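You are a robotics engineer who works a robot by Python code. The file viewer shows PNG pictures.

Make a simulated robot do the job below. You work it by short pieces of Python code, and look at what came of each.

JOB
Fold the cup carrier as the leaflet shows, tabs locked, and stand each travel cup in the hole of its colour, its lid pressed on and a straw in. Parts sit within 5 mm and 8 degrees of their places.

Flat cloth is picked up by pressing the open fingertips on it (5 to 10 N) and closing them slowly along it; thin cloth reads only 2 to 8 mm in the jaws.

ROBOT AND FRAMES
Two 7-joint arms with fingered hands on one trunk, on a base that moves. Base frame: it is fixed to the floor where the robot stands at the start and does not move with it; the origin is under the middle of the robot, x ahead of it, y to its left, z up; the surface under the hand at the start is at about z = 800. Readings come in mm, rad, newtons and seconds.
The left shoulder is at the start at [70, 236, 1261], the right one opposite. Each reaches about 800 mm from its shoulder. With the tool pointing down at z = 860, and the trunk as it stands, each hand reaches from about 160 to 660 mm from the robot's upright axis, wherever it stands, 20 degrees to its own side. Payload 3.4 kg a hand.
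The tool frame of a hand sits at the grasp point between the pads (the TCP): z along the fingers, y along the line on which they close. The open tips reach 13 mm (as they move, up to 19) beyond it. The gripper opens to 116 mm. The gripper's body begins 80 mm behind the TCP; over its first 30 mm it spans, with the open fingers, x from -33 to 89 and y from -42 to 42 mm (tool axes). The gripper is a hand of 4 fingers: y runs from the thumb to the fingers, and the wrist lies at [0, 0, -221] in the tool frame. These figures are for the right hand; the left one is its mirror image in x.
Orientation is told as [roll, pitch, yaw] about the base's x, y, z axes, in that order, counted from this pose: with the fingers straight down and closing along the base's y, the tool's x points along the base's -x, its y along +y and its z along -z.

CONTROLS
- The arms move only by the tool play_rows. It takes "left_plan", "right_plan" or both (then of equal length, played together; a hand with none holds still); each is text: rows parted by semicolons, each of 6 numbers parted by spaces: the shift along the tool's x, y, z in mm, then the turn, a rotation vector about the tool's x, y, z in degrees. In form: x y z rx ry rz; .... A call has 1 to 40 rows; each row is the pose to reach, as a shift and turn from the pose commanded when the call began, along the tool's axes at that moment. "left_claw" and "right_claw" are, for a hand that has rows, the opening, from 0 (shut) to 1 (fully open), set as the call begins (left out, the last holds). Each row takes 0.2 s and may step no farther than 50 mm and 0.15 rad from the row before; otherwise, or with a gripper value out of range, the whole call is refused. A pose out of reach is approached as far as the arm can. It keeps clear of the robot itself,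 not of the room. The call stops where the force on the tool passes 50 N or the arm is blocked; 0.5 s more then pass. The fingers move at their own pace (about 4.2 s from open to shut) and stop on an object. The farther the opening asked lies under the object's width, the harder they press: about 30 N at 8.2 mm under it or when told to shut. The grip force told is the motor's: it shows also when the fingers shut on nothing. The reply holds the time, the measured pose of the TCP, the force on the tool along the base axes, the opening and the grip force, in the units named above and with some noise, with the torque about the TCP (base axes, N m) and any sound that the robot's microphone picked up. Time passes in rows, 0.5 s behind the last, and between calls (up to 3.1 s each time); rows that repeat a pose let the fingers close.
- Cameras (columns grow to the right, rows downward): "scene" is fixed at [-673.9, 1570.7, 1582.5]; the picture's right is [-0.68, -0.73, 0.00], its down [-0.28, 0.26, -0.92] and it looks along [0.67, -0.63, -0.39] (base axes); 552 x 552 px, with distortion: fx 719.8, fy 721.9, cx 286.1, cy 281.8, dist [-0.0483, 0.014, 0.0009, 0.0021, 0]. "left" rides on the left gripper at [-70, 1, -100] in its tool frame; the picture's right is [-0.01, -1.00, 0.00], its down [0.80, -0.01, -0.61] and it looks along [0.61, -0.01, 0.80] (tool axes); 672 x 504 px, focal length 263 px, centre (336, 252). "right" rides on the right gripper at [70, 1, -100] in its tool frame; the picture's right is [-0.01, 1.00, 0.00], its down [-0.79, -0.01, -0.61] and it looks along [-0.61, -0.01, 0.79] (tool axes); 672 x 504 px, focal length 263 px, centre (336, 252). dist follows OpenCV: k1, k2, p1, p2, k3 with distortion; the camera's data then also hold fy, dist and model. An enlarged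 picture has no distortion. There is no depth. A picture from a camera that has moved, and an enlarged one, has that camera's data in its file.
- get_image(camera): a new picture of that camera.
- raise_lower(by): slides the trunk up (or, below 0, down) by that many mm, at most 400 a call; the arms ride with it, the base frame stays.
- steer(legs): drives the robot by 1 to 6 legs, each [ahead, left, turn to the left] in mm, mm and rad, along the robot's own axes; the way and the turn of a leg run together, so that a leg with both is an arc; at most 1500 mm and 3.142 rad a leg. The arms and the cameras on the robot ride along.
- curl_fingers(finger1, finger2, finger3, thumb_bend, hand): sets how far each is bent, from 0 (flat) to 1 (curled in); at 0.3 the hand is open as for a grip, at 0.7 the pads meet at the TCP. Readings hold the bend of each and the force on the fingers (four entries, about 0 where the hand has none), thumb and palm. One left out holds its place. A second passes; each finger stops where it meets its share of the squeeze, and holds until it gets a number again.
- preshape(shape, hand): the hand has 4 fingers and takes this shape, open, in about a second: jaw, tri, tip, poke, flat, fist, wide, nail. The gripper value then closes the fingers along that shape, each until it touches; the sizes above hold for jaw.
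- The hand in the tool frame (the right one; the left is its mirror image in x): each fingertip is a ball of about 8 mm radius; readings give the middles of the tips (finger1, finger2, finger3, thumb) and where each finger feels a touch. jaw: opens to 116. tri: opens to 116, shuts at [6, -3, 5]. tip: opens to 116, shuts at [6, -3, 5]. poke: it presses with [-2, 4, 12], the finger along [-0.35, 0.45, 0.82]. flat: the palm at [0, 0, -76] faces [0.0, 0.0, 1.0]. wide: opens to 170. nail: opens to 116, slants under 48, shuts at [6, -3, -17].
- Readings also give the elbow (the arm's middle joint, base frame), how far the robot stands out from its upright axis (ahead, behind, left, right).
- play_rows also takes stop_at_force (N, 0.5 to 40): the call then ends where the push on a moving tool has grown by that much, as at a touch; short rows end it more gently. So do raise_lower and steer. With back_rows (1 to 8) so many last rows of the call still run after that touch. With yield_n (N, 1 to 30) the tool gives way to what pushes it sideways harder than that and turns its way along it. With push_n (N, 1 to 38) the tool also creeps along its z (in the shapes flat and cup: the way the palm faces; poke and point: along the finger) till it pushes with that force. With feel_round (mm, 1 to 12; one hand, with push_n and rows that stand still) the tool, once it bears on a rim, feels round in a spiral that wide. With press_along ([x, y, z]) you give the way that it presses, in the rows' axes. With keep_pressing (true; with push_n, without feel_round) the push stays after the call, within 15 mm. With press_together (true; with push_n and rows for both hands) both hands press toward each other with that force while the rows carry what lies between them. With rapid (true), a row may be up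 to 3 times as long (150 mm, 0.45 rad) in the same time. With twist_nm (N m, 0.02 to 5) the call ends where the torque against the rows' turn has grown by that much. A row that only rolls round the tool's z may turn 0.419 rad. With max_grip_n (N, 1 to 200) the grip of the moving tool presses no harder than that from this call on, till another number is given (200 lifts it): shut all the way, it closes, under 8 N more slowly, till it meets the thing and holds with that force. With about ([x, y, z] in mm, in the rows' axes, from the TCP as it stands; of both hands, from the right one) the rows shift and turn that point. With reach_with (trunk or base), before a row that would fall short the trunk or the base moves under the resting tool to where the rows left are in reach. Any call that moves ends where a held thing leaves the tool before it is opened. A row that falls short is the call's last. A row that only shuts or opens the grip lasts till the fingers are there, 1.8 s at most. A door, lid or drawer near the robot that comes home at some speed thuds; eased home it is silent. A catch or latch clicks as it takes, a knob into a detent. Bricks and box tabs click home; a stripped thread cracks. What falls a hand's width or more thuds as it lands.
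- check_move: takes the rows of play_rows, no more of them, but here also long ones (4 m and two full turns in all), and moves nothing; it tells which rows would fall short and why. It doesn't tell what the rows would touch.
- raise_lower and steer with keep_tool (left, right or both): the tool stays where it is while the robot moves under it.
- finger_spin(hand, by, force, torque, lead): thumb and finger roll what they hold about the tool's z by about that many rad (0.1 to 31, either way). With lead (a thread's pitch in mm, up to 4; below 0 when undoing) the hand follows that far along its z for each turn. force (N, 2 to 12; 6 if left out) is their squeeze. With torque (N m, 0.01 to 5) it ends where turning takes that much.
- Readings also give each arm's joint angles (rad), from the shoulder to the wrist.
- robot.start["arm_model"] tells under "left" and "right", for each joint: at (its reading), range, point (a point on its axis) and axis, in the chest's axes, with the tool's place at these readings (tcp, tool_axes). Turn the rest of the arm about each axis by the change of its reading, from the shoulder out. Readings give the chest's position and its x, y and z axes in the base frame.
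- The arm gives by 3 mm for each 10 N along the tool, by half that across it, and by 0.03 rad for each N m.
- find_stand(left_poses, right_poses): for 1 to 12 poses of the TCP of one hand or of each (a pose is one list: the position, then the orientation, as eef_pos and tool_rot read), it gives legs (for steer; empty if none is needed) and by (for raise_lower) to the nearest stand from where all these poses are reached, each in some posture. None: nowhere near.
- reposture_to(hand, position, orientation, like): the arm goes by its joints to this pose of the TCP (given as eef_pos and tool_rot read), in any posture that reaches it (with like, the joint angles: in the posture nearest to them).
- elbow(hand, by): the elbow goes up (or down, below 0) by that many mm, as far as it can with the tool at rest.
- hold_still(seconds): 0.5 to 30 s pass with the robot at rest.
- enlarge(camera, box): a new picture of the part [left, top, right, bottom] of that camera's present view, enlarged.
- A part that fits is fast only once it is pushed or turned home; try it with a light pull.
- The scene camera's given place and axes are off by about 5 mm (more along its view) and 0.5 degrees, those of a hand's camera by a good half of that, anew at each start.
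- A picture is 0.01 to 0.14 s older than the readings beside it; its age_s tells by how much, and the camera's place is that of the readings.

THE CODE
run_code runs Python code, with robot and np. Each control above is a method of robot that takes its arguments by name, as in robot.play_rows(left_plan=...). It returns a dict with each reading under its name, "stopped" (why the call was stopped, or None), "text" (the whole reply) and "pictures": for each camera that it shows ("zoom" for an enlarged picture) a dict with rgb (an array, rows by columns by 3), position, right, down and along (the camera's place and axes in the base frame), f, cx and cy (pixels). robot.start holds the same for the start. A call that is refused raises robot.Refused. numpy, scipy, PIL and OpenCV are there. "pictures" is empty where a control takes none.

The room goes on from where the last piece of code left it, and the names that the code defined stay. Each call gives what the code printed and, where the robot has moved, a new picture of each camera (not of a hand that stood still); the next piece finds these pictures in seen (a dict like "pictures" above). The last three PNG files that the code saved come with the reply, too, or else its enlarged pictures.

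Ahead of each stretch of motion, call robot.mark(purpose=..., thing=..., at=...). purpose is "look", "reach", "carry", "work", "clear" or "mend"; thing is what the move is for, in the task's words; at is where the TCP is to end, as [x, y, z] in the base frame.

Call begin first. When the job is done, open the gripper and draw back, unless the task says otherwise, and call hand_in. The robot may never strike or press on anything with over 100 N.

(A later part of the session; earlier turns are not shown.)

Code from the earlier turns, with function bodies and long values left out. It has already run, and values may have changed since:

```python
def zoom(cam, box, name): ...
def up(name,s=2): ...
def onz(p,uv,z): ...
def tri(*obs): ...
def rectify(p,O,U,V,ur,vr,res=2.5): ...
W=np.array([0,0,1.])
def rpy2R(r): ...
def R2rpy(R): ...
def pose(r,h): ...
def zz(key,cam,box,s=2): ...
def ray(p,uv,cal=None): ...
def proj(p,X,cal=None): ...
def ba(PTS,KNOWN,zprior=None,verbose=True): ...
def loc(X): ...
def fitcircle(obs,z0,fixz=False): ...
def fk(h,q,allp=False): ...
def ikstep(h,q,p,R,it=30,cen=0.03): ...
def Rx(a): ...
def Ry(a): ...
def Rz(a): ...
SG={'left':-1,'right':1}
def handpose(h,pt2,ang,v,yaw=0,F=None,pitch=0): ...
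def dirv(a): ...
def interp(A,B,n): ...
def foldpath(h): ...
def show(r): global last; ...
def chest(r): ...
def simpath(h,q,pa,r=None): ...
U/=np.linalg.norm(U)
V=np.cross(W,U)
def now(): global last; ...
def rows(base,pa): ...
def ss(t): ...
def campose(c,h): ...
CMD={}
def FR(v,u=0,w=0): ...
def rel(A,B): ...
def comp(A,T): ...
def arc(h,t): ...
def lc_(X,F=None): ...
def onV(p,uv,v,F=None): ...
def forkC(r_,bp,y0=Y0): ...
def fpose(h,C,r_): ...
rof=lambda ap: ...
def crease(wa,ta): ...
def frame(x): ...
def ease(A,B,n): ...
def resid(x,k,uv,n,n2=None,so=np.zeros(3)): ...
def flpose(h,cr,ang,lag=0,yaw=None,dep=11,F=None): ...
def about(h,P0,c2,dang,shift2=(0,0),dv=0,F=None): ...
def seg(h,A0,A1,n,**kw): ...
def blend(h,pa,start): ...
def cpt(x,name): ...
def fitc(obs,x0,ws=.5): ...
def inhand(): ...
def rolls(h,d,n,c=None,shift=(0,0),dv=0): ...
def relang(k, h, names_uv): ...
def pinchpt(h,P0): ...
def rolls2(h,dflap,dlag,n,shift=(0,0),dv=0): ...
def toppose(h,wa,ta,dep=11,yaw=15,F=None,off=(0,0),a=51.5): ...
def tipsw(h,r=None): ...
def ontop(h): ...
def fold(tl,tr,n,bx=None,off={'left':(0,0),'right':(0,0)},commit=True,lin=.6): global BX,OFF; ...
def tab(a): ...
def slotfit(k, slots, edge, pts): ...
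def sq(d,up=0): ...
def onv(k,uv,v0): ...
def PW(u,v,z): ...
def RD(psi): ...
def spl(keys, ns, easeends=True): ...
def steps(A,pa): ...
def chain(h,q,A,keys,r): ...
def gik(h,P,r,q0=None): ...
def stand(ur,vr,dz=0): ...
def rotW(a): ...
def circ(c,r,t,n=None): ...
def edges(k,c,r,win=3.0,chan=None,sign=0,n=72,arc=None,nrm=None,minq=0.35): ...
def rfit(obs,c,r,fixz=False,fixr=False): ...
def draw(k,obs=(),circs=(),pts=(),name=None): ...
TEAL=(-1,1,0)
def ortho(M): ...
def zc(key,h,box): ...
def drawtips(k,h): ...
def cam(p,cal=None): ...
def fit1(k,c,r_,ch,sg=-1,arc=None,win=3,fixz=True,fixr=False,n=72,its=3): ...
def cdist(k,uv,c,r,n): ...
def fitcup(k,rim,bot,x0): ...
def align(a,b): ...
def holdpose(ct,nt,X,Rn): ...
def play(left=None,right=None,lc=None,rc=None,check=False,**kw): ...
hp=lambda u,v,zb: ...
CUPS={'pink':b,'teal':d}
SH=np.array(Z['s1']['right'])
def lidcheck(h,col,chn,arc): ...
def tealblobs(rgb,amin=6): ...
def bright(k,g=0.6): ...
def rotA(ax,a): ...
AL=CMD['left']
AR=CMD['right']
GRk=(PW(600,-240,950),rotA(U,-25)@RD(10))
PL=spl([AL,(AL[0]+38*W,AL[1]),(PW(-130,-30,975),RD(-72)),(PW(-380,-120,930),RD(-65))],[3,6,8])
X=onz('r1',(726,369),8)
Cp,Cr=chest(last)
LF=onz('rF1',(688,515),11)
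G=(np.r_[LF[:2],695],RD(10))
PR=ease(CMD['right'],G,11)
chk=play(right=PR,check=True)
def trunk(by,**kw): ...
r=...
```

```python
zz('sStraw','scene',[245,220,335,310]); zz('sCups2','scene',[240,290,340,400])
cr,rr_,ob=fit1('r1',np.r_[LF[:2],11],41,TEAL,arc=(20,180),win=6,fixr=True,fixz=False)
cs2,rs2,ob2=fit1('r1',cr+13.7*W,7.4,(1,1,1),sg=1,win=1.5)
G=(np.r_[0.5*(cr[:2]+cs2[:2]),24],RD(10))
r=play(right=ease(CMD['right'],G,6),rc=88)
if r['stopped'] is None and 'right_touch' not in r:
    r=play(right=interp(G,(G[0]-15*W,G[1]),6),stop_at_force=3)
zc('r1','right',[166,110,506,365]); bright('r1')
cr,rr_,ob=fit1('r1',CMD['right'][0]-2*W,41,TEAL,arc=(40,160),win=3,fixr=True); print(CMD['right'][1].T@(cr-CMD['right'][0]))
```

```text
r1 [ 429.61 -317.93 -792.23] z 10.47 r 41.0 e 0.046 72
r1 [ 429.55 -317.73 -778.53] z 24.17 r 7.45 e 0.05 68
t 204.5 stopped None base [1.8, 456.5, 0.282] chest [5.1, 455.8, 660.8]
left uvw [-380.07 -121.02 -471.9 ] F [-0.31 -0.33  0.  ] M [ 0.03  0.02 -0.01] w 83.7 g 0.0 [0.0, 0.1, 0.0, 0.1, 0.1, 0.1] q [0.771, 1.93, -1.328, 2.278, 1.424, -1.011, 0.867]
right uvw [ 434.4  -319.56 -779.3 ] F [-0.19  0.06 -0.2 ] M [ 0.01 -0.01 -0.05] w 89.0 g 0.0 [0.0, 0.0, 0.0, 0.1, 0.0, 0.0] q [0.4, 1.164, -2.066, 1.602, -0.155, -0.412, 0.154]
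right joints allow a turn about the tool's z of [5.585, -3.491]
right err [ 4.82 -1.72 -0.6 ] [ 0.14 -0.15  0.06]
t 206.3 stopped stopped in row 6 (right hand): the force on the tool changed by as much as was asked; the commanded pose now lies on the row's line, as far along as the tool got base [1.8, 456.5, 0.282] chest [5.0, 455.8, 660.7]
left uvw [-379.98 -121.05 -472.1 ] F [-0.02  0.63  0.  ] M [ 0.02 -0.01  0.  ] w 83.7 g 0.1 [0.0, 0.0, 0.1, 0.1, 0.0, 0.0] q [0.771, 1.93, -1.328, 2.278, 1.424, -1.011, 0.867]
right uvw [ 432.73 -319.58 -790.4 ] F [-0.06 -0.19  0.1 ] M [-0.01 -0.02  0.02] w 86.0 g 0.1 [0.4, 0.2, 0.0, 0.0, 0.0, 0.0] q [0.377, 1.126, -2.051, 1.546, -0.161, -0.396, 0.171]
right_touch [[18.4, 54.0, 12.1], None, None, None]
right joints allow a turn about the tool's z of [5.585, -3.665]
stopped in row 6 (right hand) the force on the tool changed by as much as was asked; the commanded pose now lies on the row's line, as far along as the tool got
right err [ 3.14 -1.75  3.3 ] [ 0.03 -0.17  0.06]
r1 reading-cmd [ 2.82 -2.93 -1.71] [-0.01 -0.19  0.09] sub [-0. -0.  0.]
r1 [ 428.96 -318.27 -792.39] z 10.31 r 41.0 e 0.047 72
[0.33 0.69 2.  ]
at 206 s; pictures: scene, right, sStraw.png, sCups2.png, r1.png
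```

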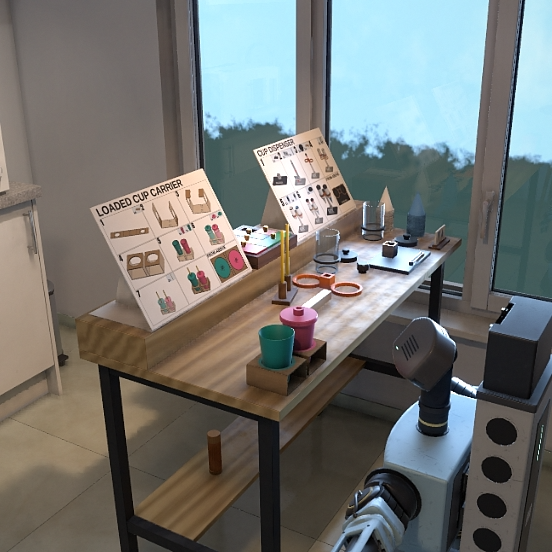

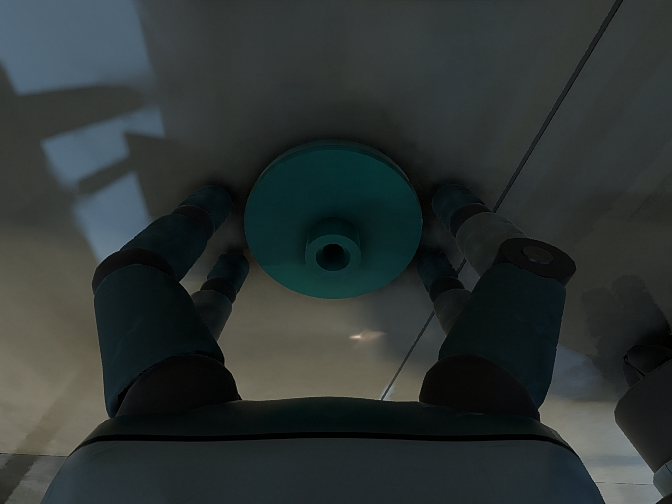

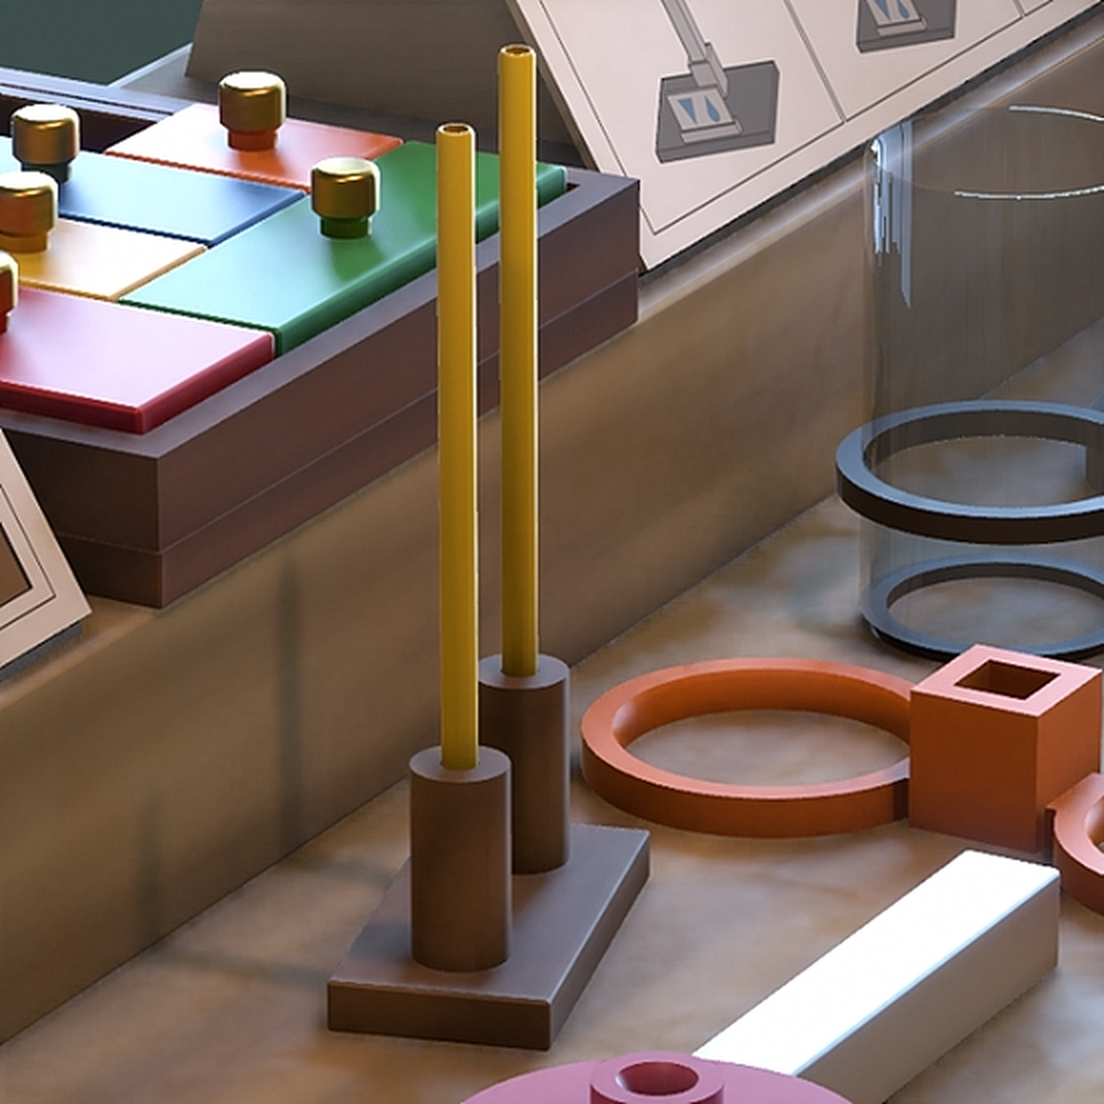

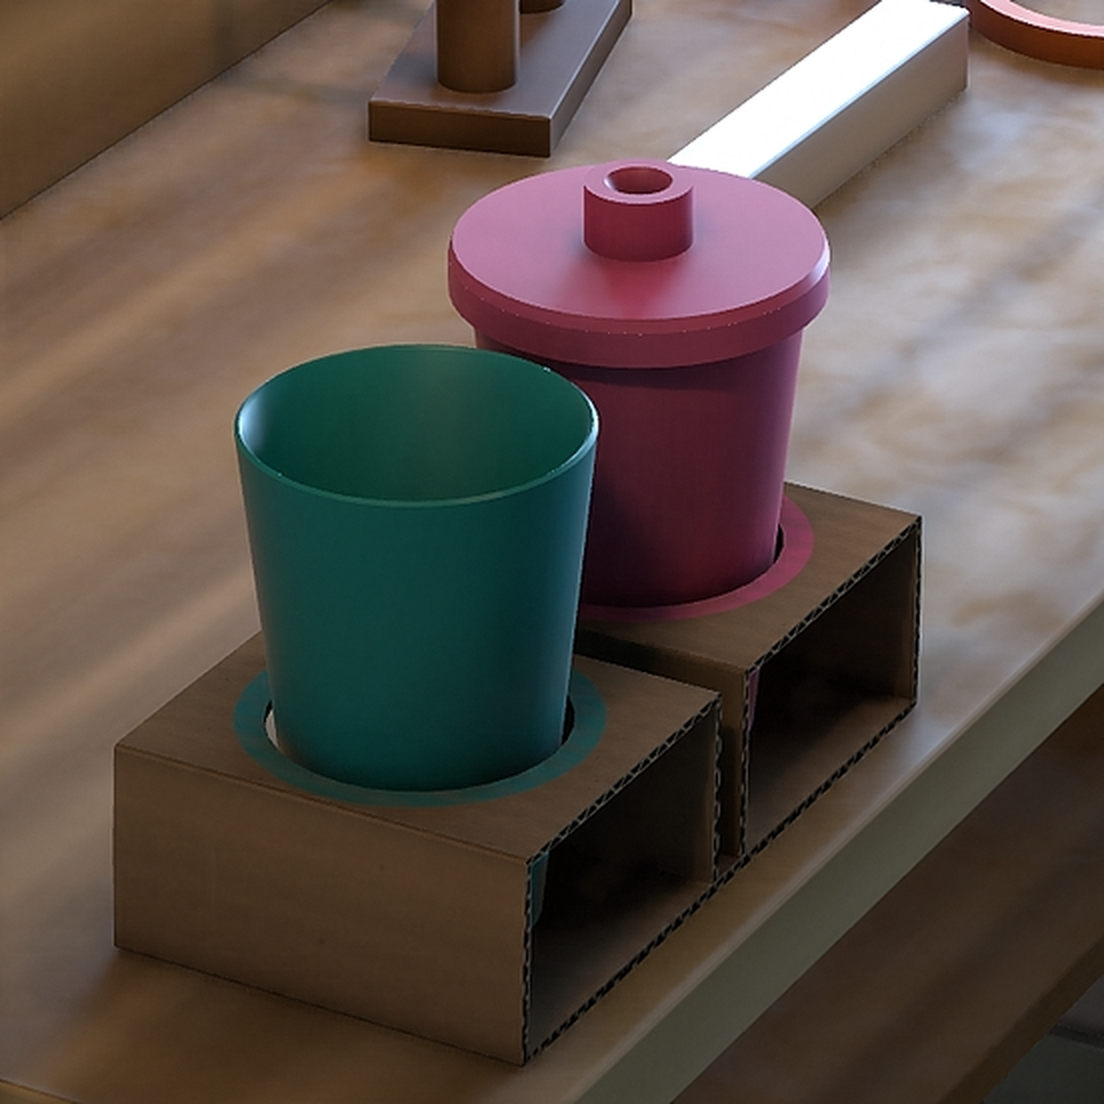

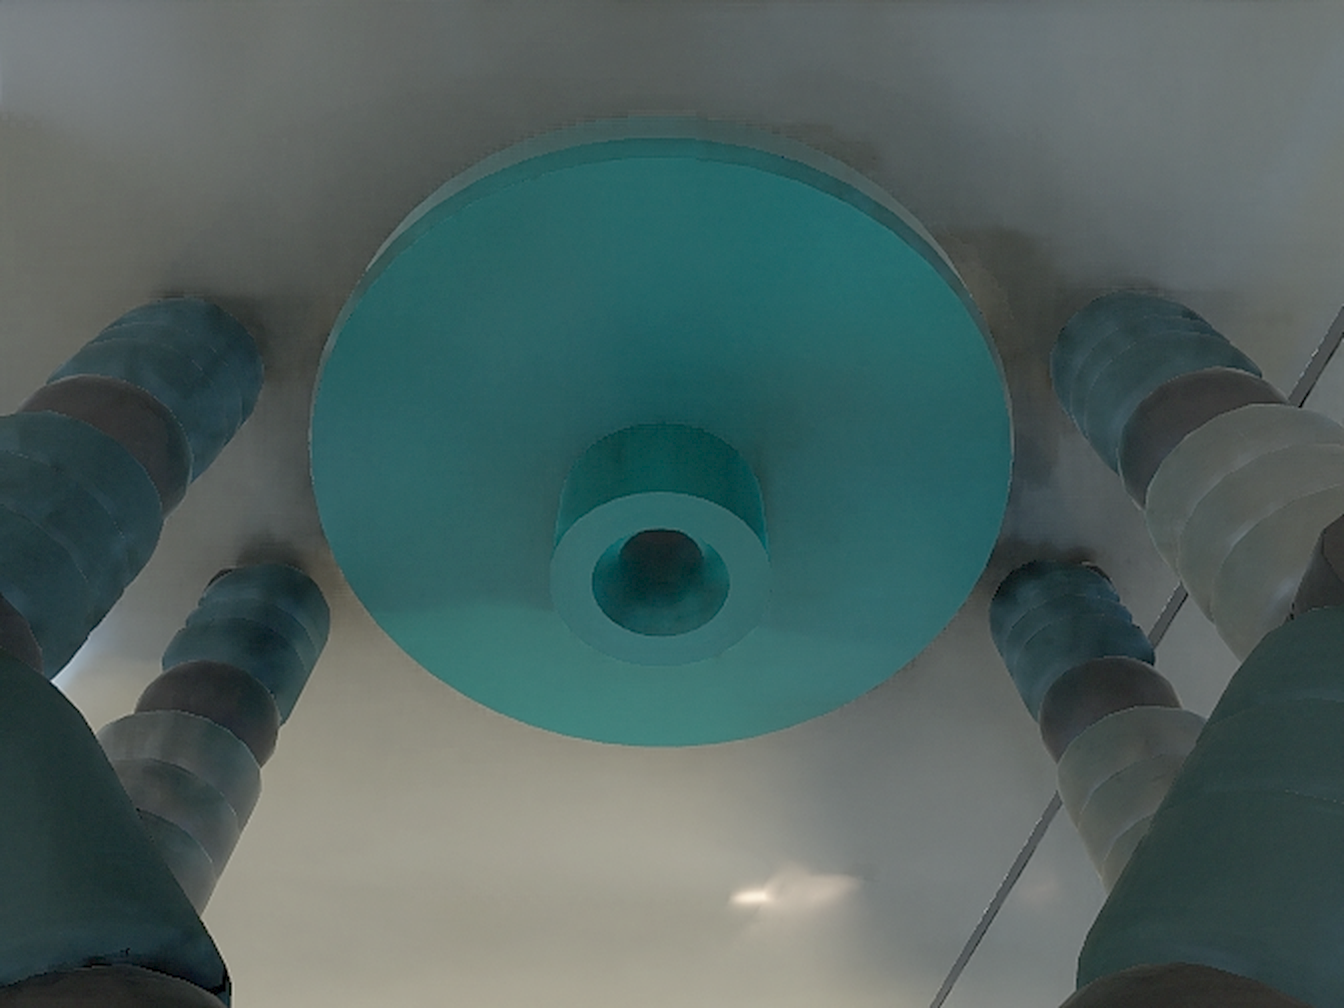

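```python
r=play(right=[CMD['right']],rc=68)
print(r['right_fingertips'])
zc('r1','right',[166,110,506,365]); bright('r1')
```

```text
t 207.8 stopped None base [1.8, 456.5, 0.282] chest [5.0, 455.9, 660.8]
left uvw [-380.07 -121.02 -472.1 ] F [-0.39  0.43  0.9 ] M [0. 0. 0.] w 83.7 g 0.1 [0.0, 0.1, 0.0, 0.1, 0.0, 0.1] q [0.771, 1.93, -1.328, 2.278, 1.424, -1.009, 0.867]
right uvw [ 431.64 -319.36 -790.1 ] F [0.37 0.2  2.3 ] M [-0.    0.05 -0.02] w 69.4 g 5.0 [5.3, 4.9, 3.3, 0.0, 4.4, 0.0] q [0.375, 1.127, -2.049, 1.55, -0.164, -0.396, 0.173]
left_mean force [-0.01, 0.08, 0.04]
right_mean force [0.16, -0.17, 1.49]
right_touch [[17.2, 40.2, 5.5], [-16.8, 40.4, 5.4], [-15.8, -38.2, 4.2], [17.2, -38.0, 5.5]]
right joints allow a turn about the tool's z of [5.585, -3.665]
right err [ 2.06 -1.53  0.29] [ 0.13 -0.09  0.06]
[[18.6, 43.9, 5.4], [-19.5, 44.2, 4.5], [-18.9, -43.4, 4.9], [18.5, -42.6, 3.6]]
r1 reading-cmd [ 3.45 -1.87 -2.11] [ 0.08 -0.16 -0.01] sub [-0.  0.  0.]
at 208 s; pictures: scene, right, r1.png
```

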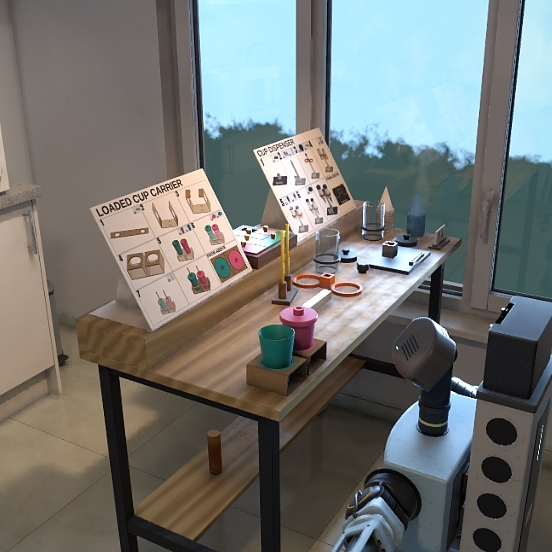

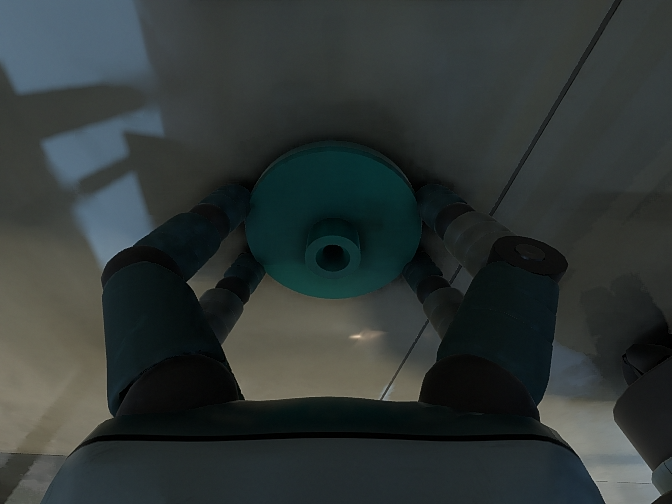

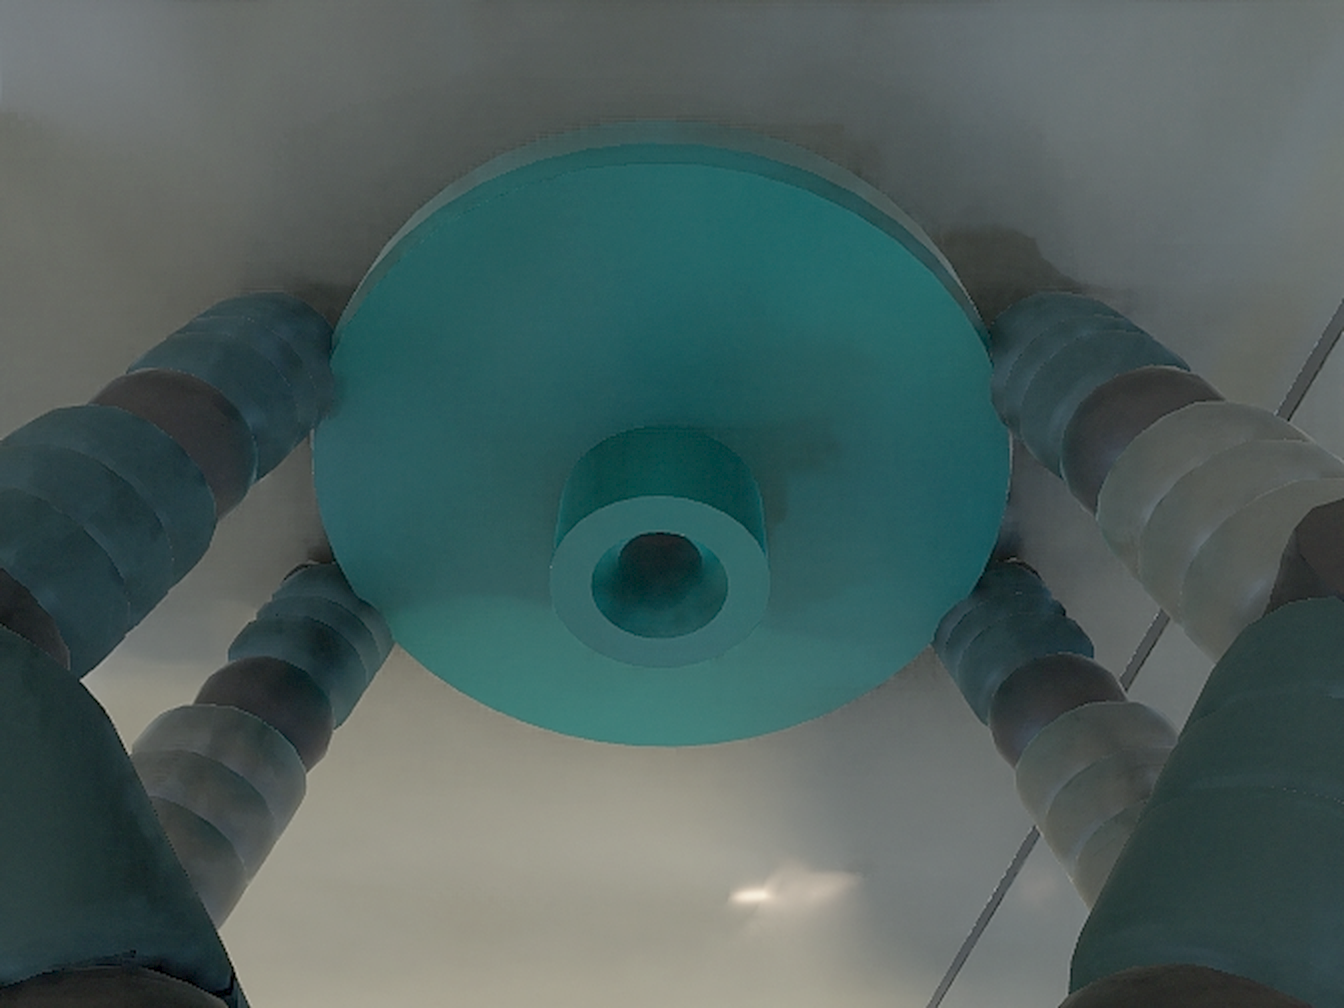

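```python
robot.mark(purpose='carry',thing='teal lid',at=[float(x) for x in PW(-53.5,-21.6,923)])
r=trunk(400)
if r['stopped'] is None and r['right_finger_force']>3: r=trunk(300)
print(r['right_fingertips'])
zc('r1','right',[166,110,506,365]); bright('r1')
AR=CMD['right']
PR=spl([AR,(PW(410,-205,865),RD(25)),(PW(250,-55,968),RD(50)),(PW(-54.5,-20,970),RD(75))],[5,6,9])
print(steps(AR,PR)); print(np.array([loc(p) for p,_ in PR]))
Q,E=simpath('right',last['right_joint angles'],PR); print(np.c_[Q,E][1::3])
chk=play(right=PR,check=True)
```

```text
t 213.5 stopped None base [1.8, 456.5, 0.282] chest [3.8, 456.5, 1060.9]
left uvw [-379.46 -119.33  -73.5 ] F [-0.16  0.88  0.  ] M [ 0.02  0.02 -0.03] w 83.7 g 0.0 [0.0, 0.0, 0.1, 0.1, 0.1, 0.1] q [0.78, 1.927, -1.337, 2.274, 1.421, -1.011, 0.867]
right uvw [ 432.51 -320.66 -390.9 ] F [0.33 0.42 0.5 ] M [ 0.03  0.02 -0.01] w 69.4 g 4.9 [4.5, 4.5, 3.5, 0.0, 4.9, 0.0] q [0.374, 1.122, -2.049, 1.543, -0.166, -0.396, 0.176]
right_touch [[16.2, 37.7, 3.5], [-16.7, 38.4, 5.3], [-15.7, -37.2, 4.9], [16.9, -38.0, 5.2]]
left err [ 0.54  0.67 -0.8 ]
right err [ 2.93 -2.83 -0.51]
t 218.1 stopped None base [1.8, 456.5, 0.282] chest [4.5, 455.3, 1360.5]
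left uvw [-381.19 -120.59  226.6 ] F [ 0.26 -0.18  0.  ] M [0.02 0.01 0.02] w 83.7 g 0.1 [0.0, 0.1, 0.1, 0.0, 0.1, 0.0] q [0.777, 1.927, -1.333, 2.274, 1.421, -1.011, 0.867]
right uvw [ 431.01 -320.11  -90.8 ] F [-0.36  0.21 -0.1 ] M [ 0.01  0.01 -0.01] w 69.4 g 5.5 [4.3, 4.4, 3.5, 0.0, 5.0, 0.1] q [0.377, 1.122, -2.053, 1.543, -0.168, -0.398, 0.18]
right_touch [[15.2, 38.2, 3.6], [-16.3, 37.9, 4.7], [-16.3, -36.9, 5.4], [16.0, -38.2, 5.7]]
left err [-1.19 -0.59 -0.7 ]
right err [ 1.42 -2.28 -0.41]
[[18.6, 43.9, 5.4], [-19.5, 44.2, 4.5], [-18.9, -43.4, 4.9], [18.5, -42.6, 3.6]]
r1 reading-cmd [ 2.96 -1.41 -1.91] [ 0.01 -0.2   0.13] sub [-0. -0.  0.]
(np.float64(49.93003875306127), np.float64(0.07861169640158416))
[[ 428.62 -309.89  -78.05]
 [ 425.9  -289.48  -47.28]
 [ 421.7  -261.77   -7.41]
 [ 416.31 -231.89   32.23]
 [ 410.   -205.     62.3 ]
 [ 397.62 -178.42   85.26]
 [ 375.73 -148.2   108.5 ]
 [ 347.18 -117.54  130.07]
 [ 314.82  -89.65  148.03]
 [ 281.47  -67.74  160.42]
 [ 250.    -55.    165.3 ]
 [ 216.18  -48.21  165.74]
 [ 175.77  -42.02  166.12]
 [ 131.6   -36.49  166.44]
 [  86.49  -31.67  166.71]
 [  43.25  -27.61  166.93]
 [   4.72  -24.36  167.09]
 [ -26.3   -21.97  167.21]
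 [ -46.98  -20.5   167.28]
 [ -54.5   -20.    167.3 ]]
[[ 0.56  1.26 -2.12  1.77  0.08 -0.46 -0.15  0.  ]
 [ 0.87  1.56 -2.02  2.15  0.67 -0.71 -0.98  0.  ]
 [ 0.91  1.43 -1.7   2.25  0.95 -1.06 -1.24  0.  ]
 [ 0.96  1.06 -1.52  2.17  1.05 -1.35 -1.29  0.  ]
 [ 0.98  0.63 -1.51  1.97  1.02 -1.49 -1.29  0.  ]
 [ 1.02  0.17 -1.54  1.6   1.03 -1.53 -1.38  0.  ]
 [ 1.03 -0.05 -1.54  1.36  1.03 -1.52 -1.47  0.  ]]
every row is in reach
right fingertips at the last pose, as now bent (base frame): [[288.0, 633.0, 964.0], [288.0, 671.0, 964.0], [374.0, 674.0, 965.0], [375.0, 636.0, 966.0]]
at 218 s; pictures: scene, right, left, r1.png
```

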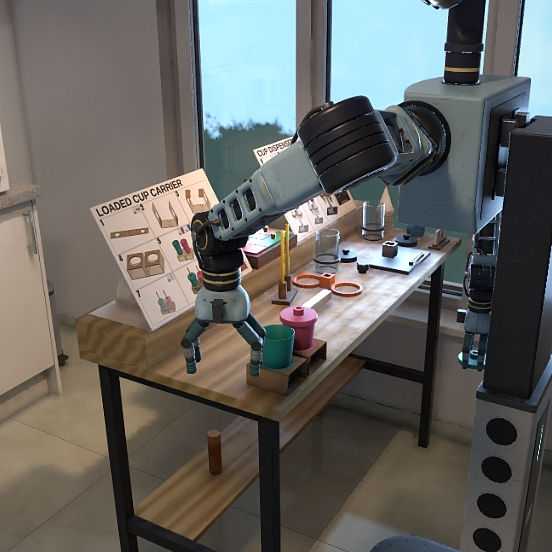

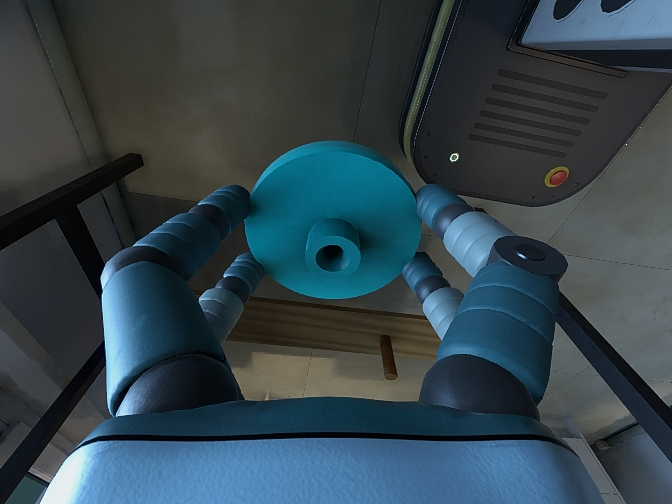

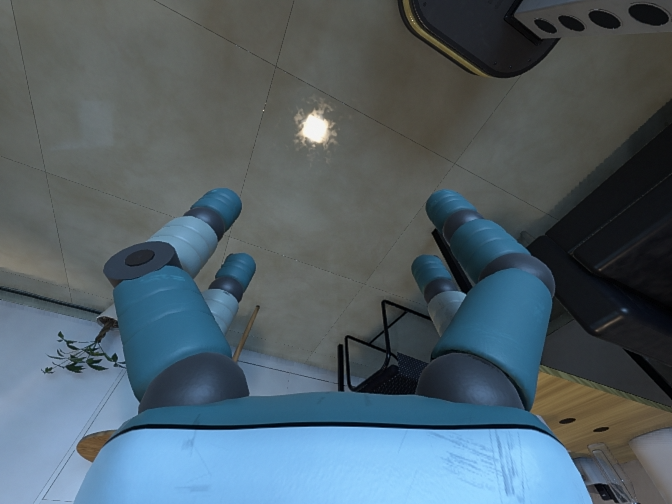

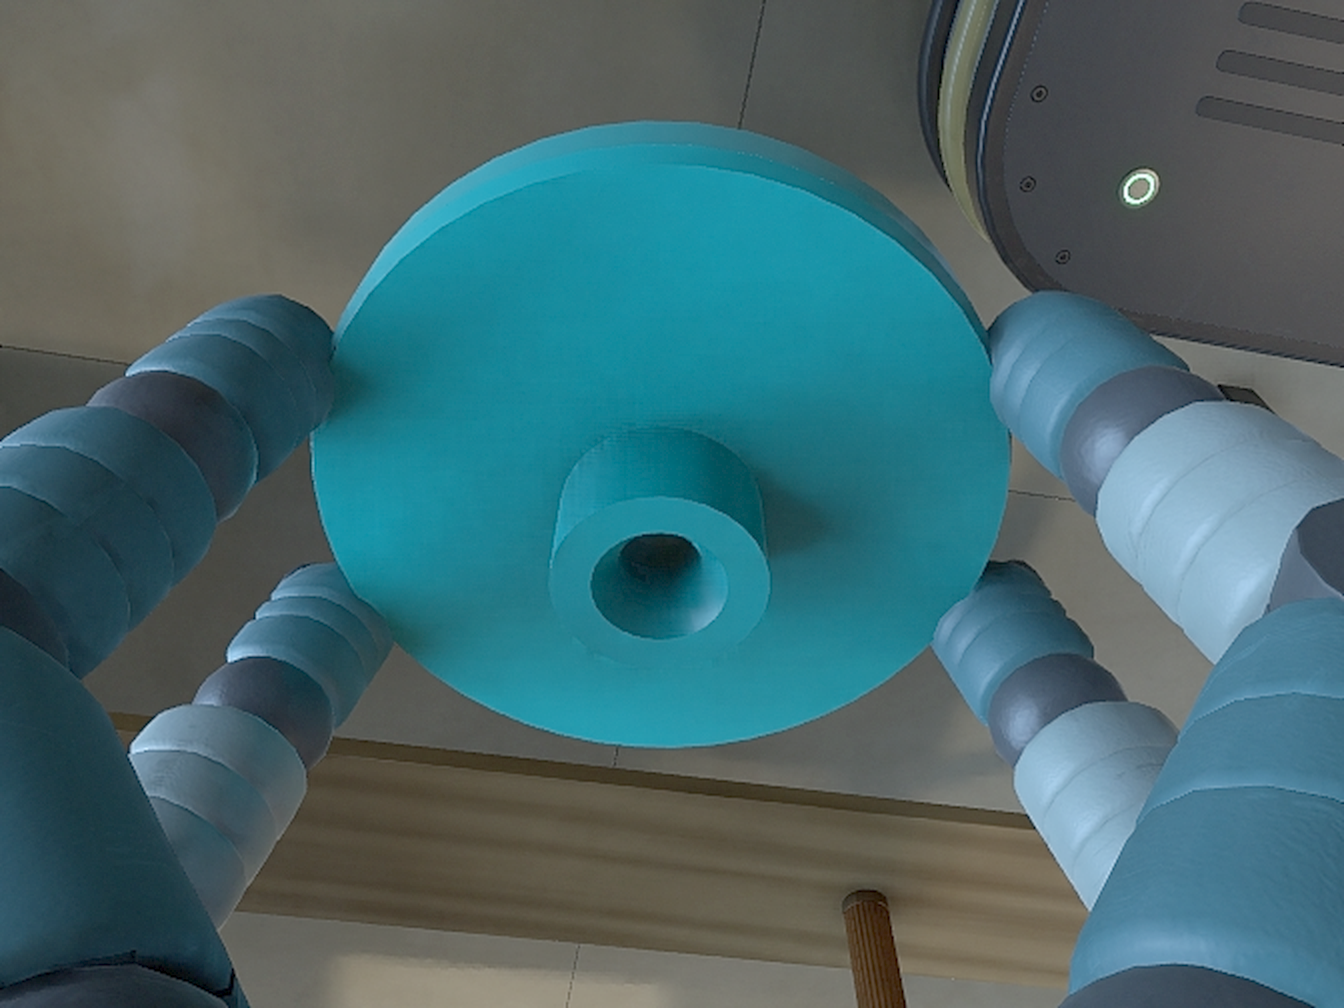

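```python
PR=spl([AR,(PW(410,-205,868),RD(25)),(PW(250,-55,982),RD(50)),(PW(-54.5,-20,968),RD(75))],[6,6,10])
print(steps(AR,PR))
r=play(right=PR)
T,R=CMD['right']
zc('r1','right',[166,40,506,315]); zc('r2','right',[266,90,406,190]); zz('s1','scene',[230,280,330,380])
```

```text
(np.float64(49.08446273940999), np.float64(0.0806411054239155))
t 224.1 stopped None base [1.8, 456.5, 0.282] chest [5.1, 458.9, 1359.7]
left uvw [-380.98 -119.5   226.6 ] F [-0.3  0.4  0.2] M [0.02 0.01 0.02] w 83.7 g 0.0 [0.1, 0.0, 0.1, 0.0, 0.1, 0.0] q [0.778, 1.934, -1.332, 2.285, 1.424, -1.014, 0.869]
right uvw [-54.06 -22.82 164.4 ] F [ 0.07 -0.12  0.  ] M [ 0.01 -0.01 -0.02] w 69.2 g 4.9 [4.3, 4.5, 3.5, 0.0, 4.9, 0.0] q [1.162, -0.033, -1.686, 1.403, 1.178, -1.417, -1.386]
right_touch [[15.9, 38.0, 3.4], [-15.9, 38.1, 5.4], [-16.0, -36.4, 5.4], [16.8, -37.7, 4.8]]
right joints allow a turn about the tool's z of [4.712, -1.571]
right err [ 0.44 -2.82 -0.9 ] [ 0.04 -0.31 -0.31]
r1 reading-cmd [ 0.85 -2.49 -1.3 ] [-0.03 -0.47 -0.31] sub [ 0. -0.  0.]
r2 reading-cmd [ 0.85 -2.49 -1.3 ] [-0.03 -0.47 -0.31] sub [ 0. -0.  0.]
at 224 s; pictures: scene, right, r1.png, r2.png, s1.png
```

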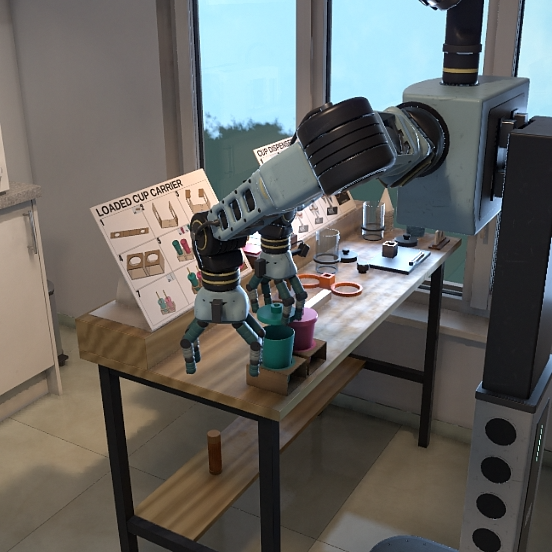

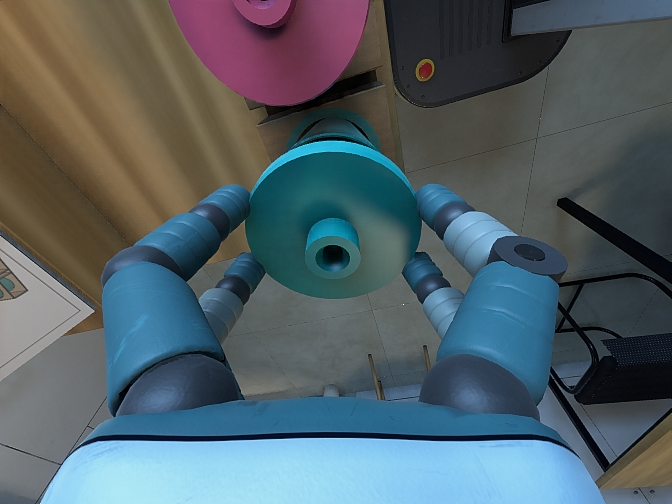

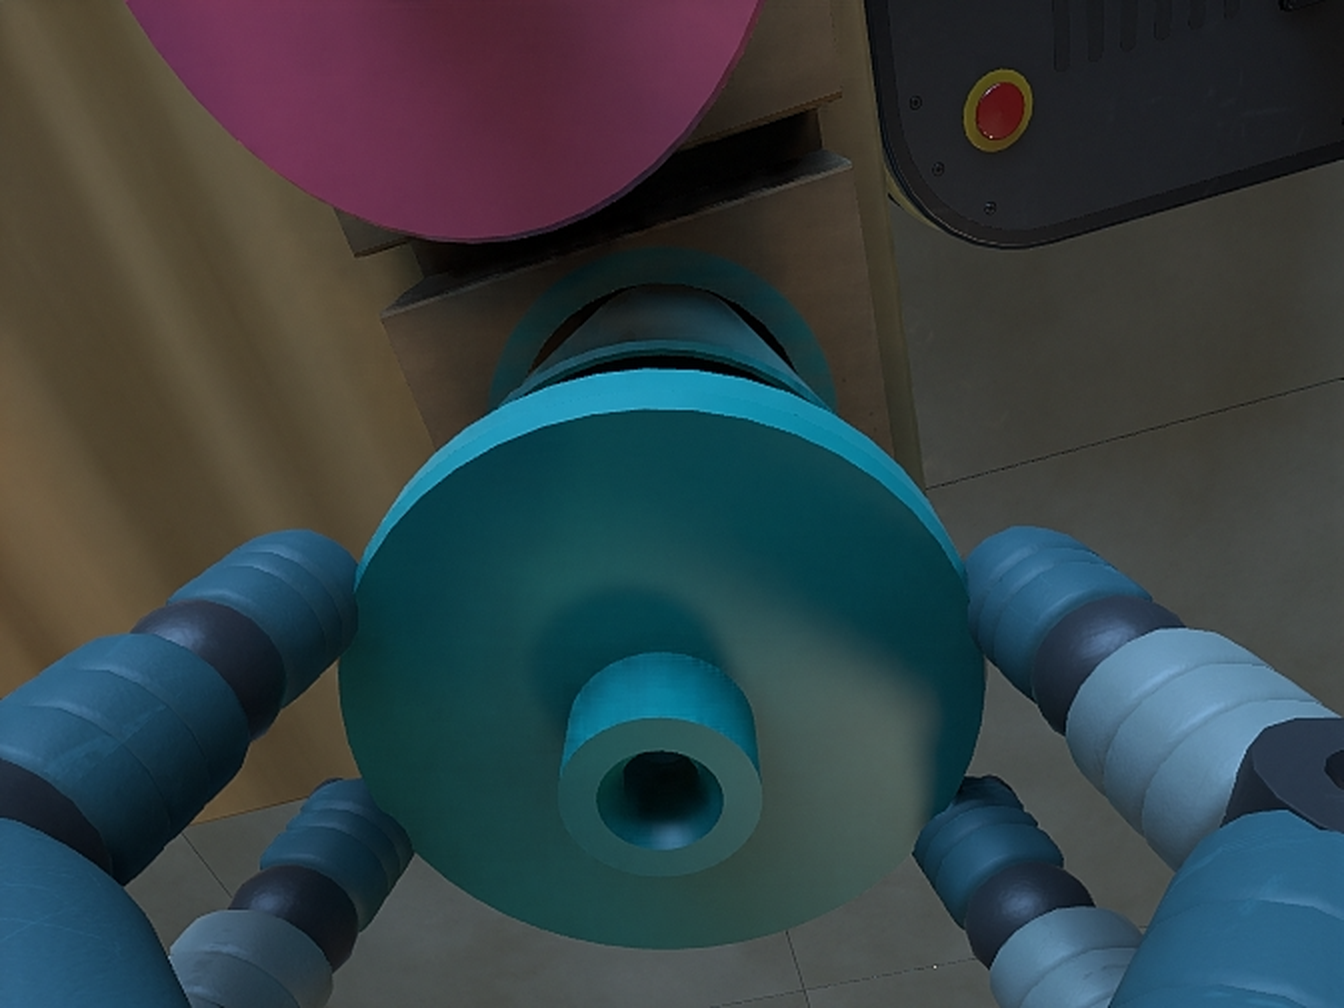

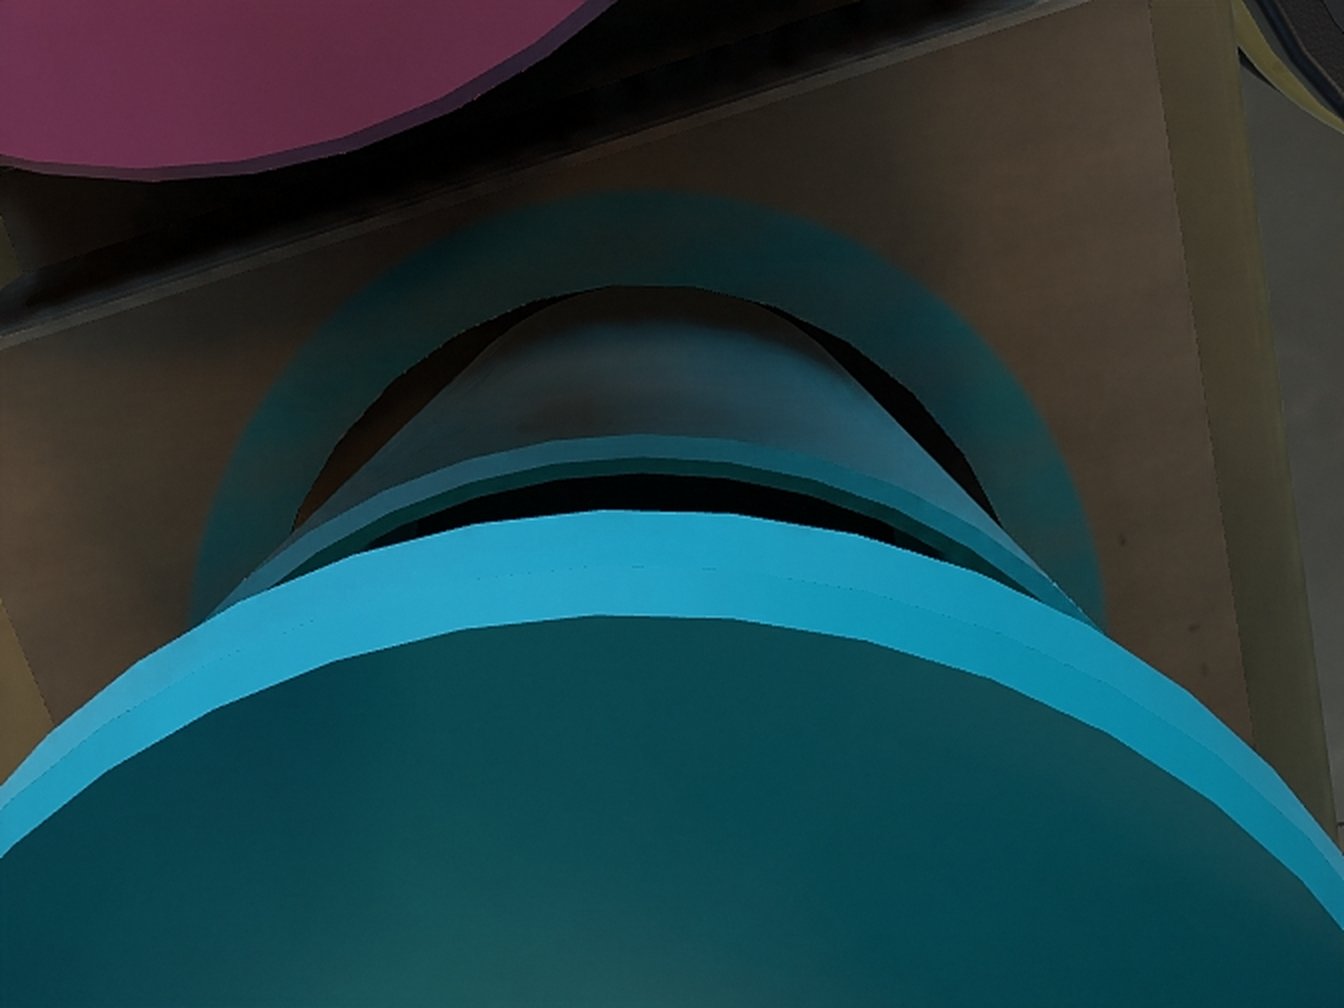

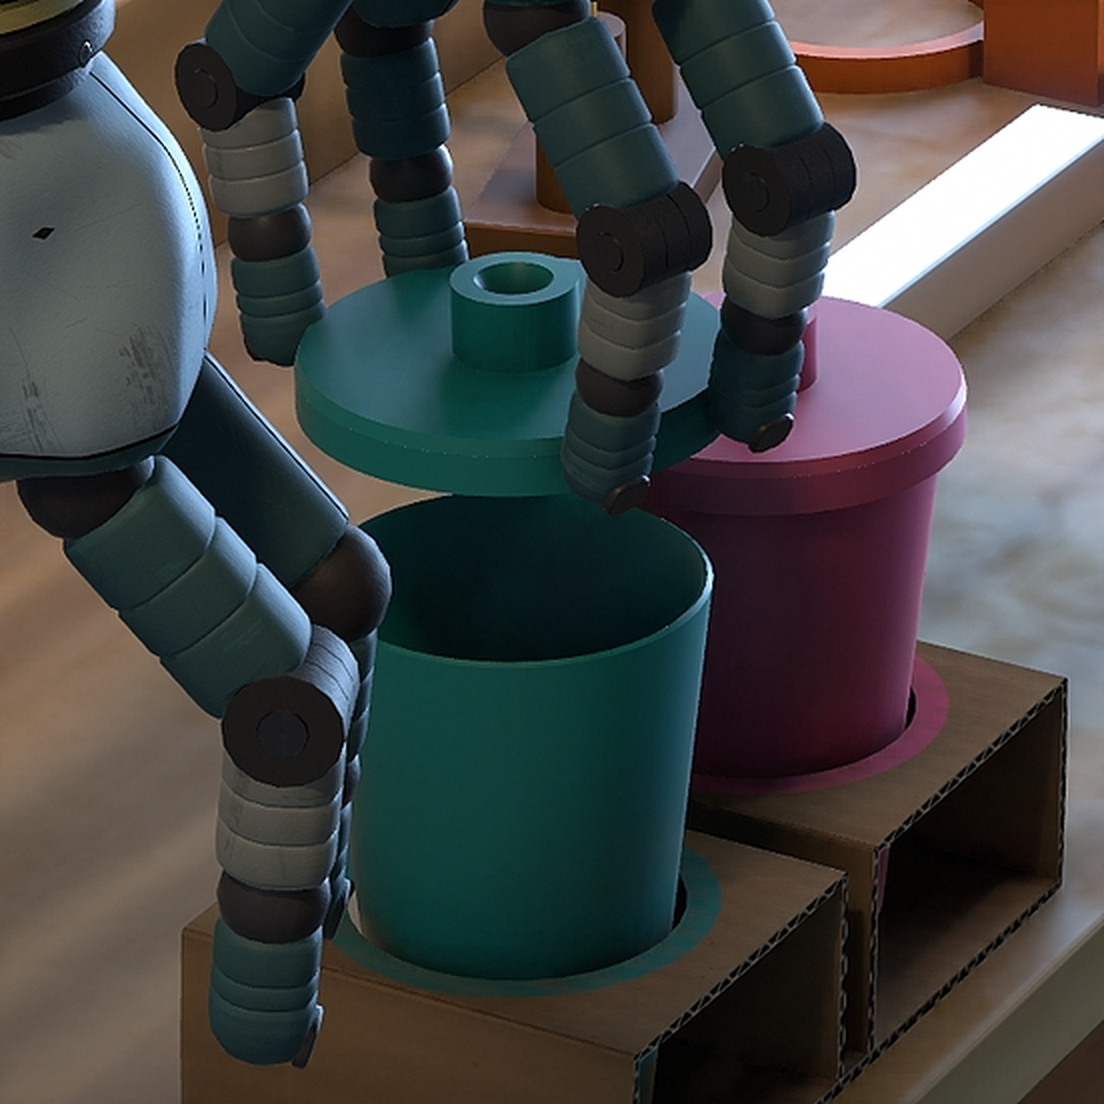

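```python
cl,rl,o1=fit1('r1',T-2*W,41,(0,0,1),sg=1,arc=(-70,40),win=2,fixr=True)
cb,rb,o5=fit1('r2',T-13*W,41.6,(1,1,1),sg=-1,arc=(-45,15),win=1.5,fixr=True)
cc,rc_,o3=fit1('r2',PW(-54.5,-19.5,919.3),36.5,(1,1,1),sg=1,arc=(-42,12),win=0.8,fixr=True)
ch,rh,o4=fit1('r2',PW(-54,-20,849.7),39.6,TEAL,arc=(-90,60),fixr=True); draw('r2',o3+o4+o5,[(cc,38)])
b,_,ob=fit1('sCups2',CUPS['teal'],38,TEAL,arc=(-55,115),win=2.5,fixr=True); CUPS['teal']=b
sp=onz('s1',(515,278),978.6); print('scene lateral',(np.r_[sp[:2],918]-b)@SH)
RINGOFF=cc[:2]-ch[:2]; LIDOFF=(0.5*(cl+cb)-T)[:2]
dd=np.r_[cc[:2]-T[:2]-LIDOFF,0]; print('shift',dd@U,dd@V)
if np.linalg.norm(dd)<3:
    B=(T+0.6*dd-33*W,R); r=play(right=ease(CMD['right'],B,5),stop_at_force=4)
def lidcheck(h,col,chn,arc):
    zc('l2',h,[266,90,406,190]); zz('s1','scene',[230,285,330,385]); b=CUPS[col]
    ch2,_,o4=fit1('l2',np.r_[ch[:2],849.2],39.6,chn,arc=arc,fixr=True); draw('l2',o4)
    dd=np.r_[ch2[:2]+RINGOFF-(CMD[h][0][:2]+LIDOFF),0]; print('needed shift',dd@U,dd@V)
    zl=pose(last,h)[0][2]-13; print('lid bottom z',zl)
    draw('s1',[],[(np.r_[b[:2],zl],41.6),(np.r_[b[:2],zl+24.7],12)]); return dd
dd=lidcheck('right','teal',TEAL,(-60,30))
```

```text
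r1 [-54.36 -20.65 163.3 ] z 966.0 r 41.0 e 0.027 72
r2 [-53.81 -20.85 152.3 ] z 955.0 r 41.6 e 0.027 72
r2 [-55.04 -20.39 116.6 ] z 919.3 r 36.5 e 0.019 72
r2 [-55.32 -19.66  47.  ] z 849.7 r 39.6 e 0.067 71
sCups2 [-54.89 -22.18 115.3 ] z 918.0 r 38.0 e 0.102 72
scene lateral 0.7226965853831014
shift -0.9547398795762966 0.3618943302706189
t 226.2 stopped None base [1.8, 456.5, 0.282] chest [5.0, 458.9, 1359.7]
left uvw [-380.88 -119.53  226.7 ] F [-0.34 -0.11  0.2 ] M [-0.03 -0.    0.  ] w 83.7 g 0.1 [0.0, 0.0, 0.0, 0.0, 0.0, 0.1] q [0.778, 1.934, -1.332, 2.285, 1.424, -1.014, 0.869]
right uvw [-53.53 -22.45 131.6 ] F [ 0.69  0.21 -0.3 ] M [-0.02  0.01 -0.02] w 69.2 g 4.5 [4.3, 4.6, 3.5, 0.1, 4.9, 0.0] q [1.107, -0.058, -1.723, 1.318, 1.14, -1.354, -1.419]
right_touch [[16.3, 37.6, 4.7], [-15.8, 37.9, 5.7], [-16.0, -36.1, 4.7], [16.1, -38.4, 5.0]]
right joints allow a turn about the tool's z of [4.712, -1.571]
right err [ 1.54 -2.67 -0.7 ] [-0.01 -0.47 -0.31]
l2 reading-cmd [ 1.41 -1.35 -1.5 ] [ 0.08 -0.33 -0.28] sub [-0. -0.  0.]
l2 [-55.28 -19.9   46.5 ] z 849.2 r 39.6 e 0.077 72
needed shift -0.3361241573194563 -0.10428679951159957
lid bottom z 921.3
at 226 s; pictures: scene, right, r2.png, l2.png, s1.png
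```

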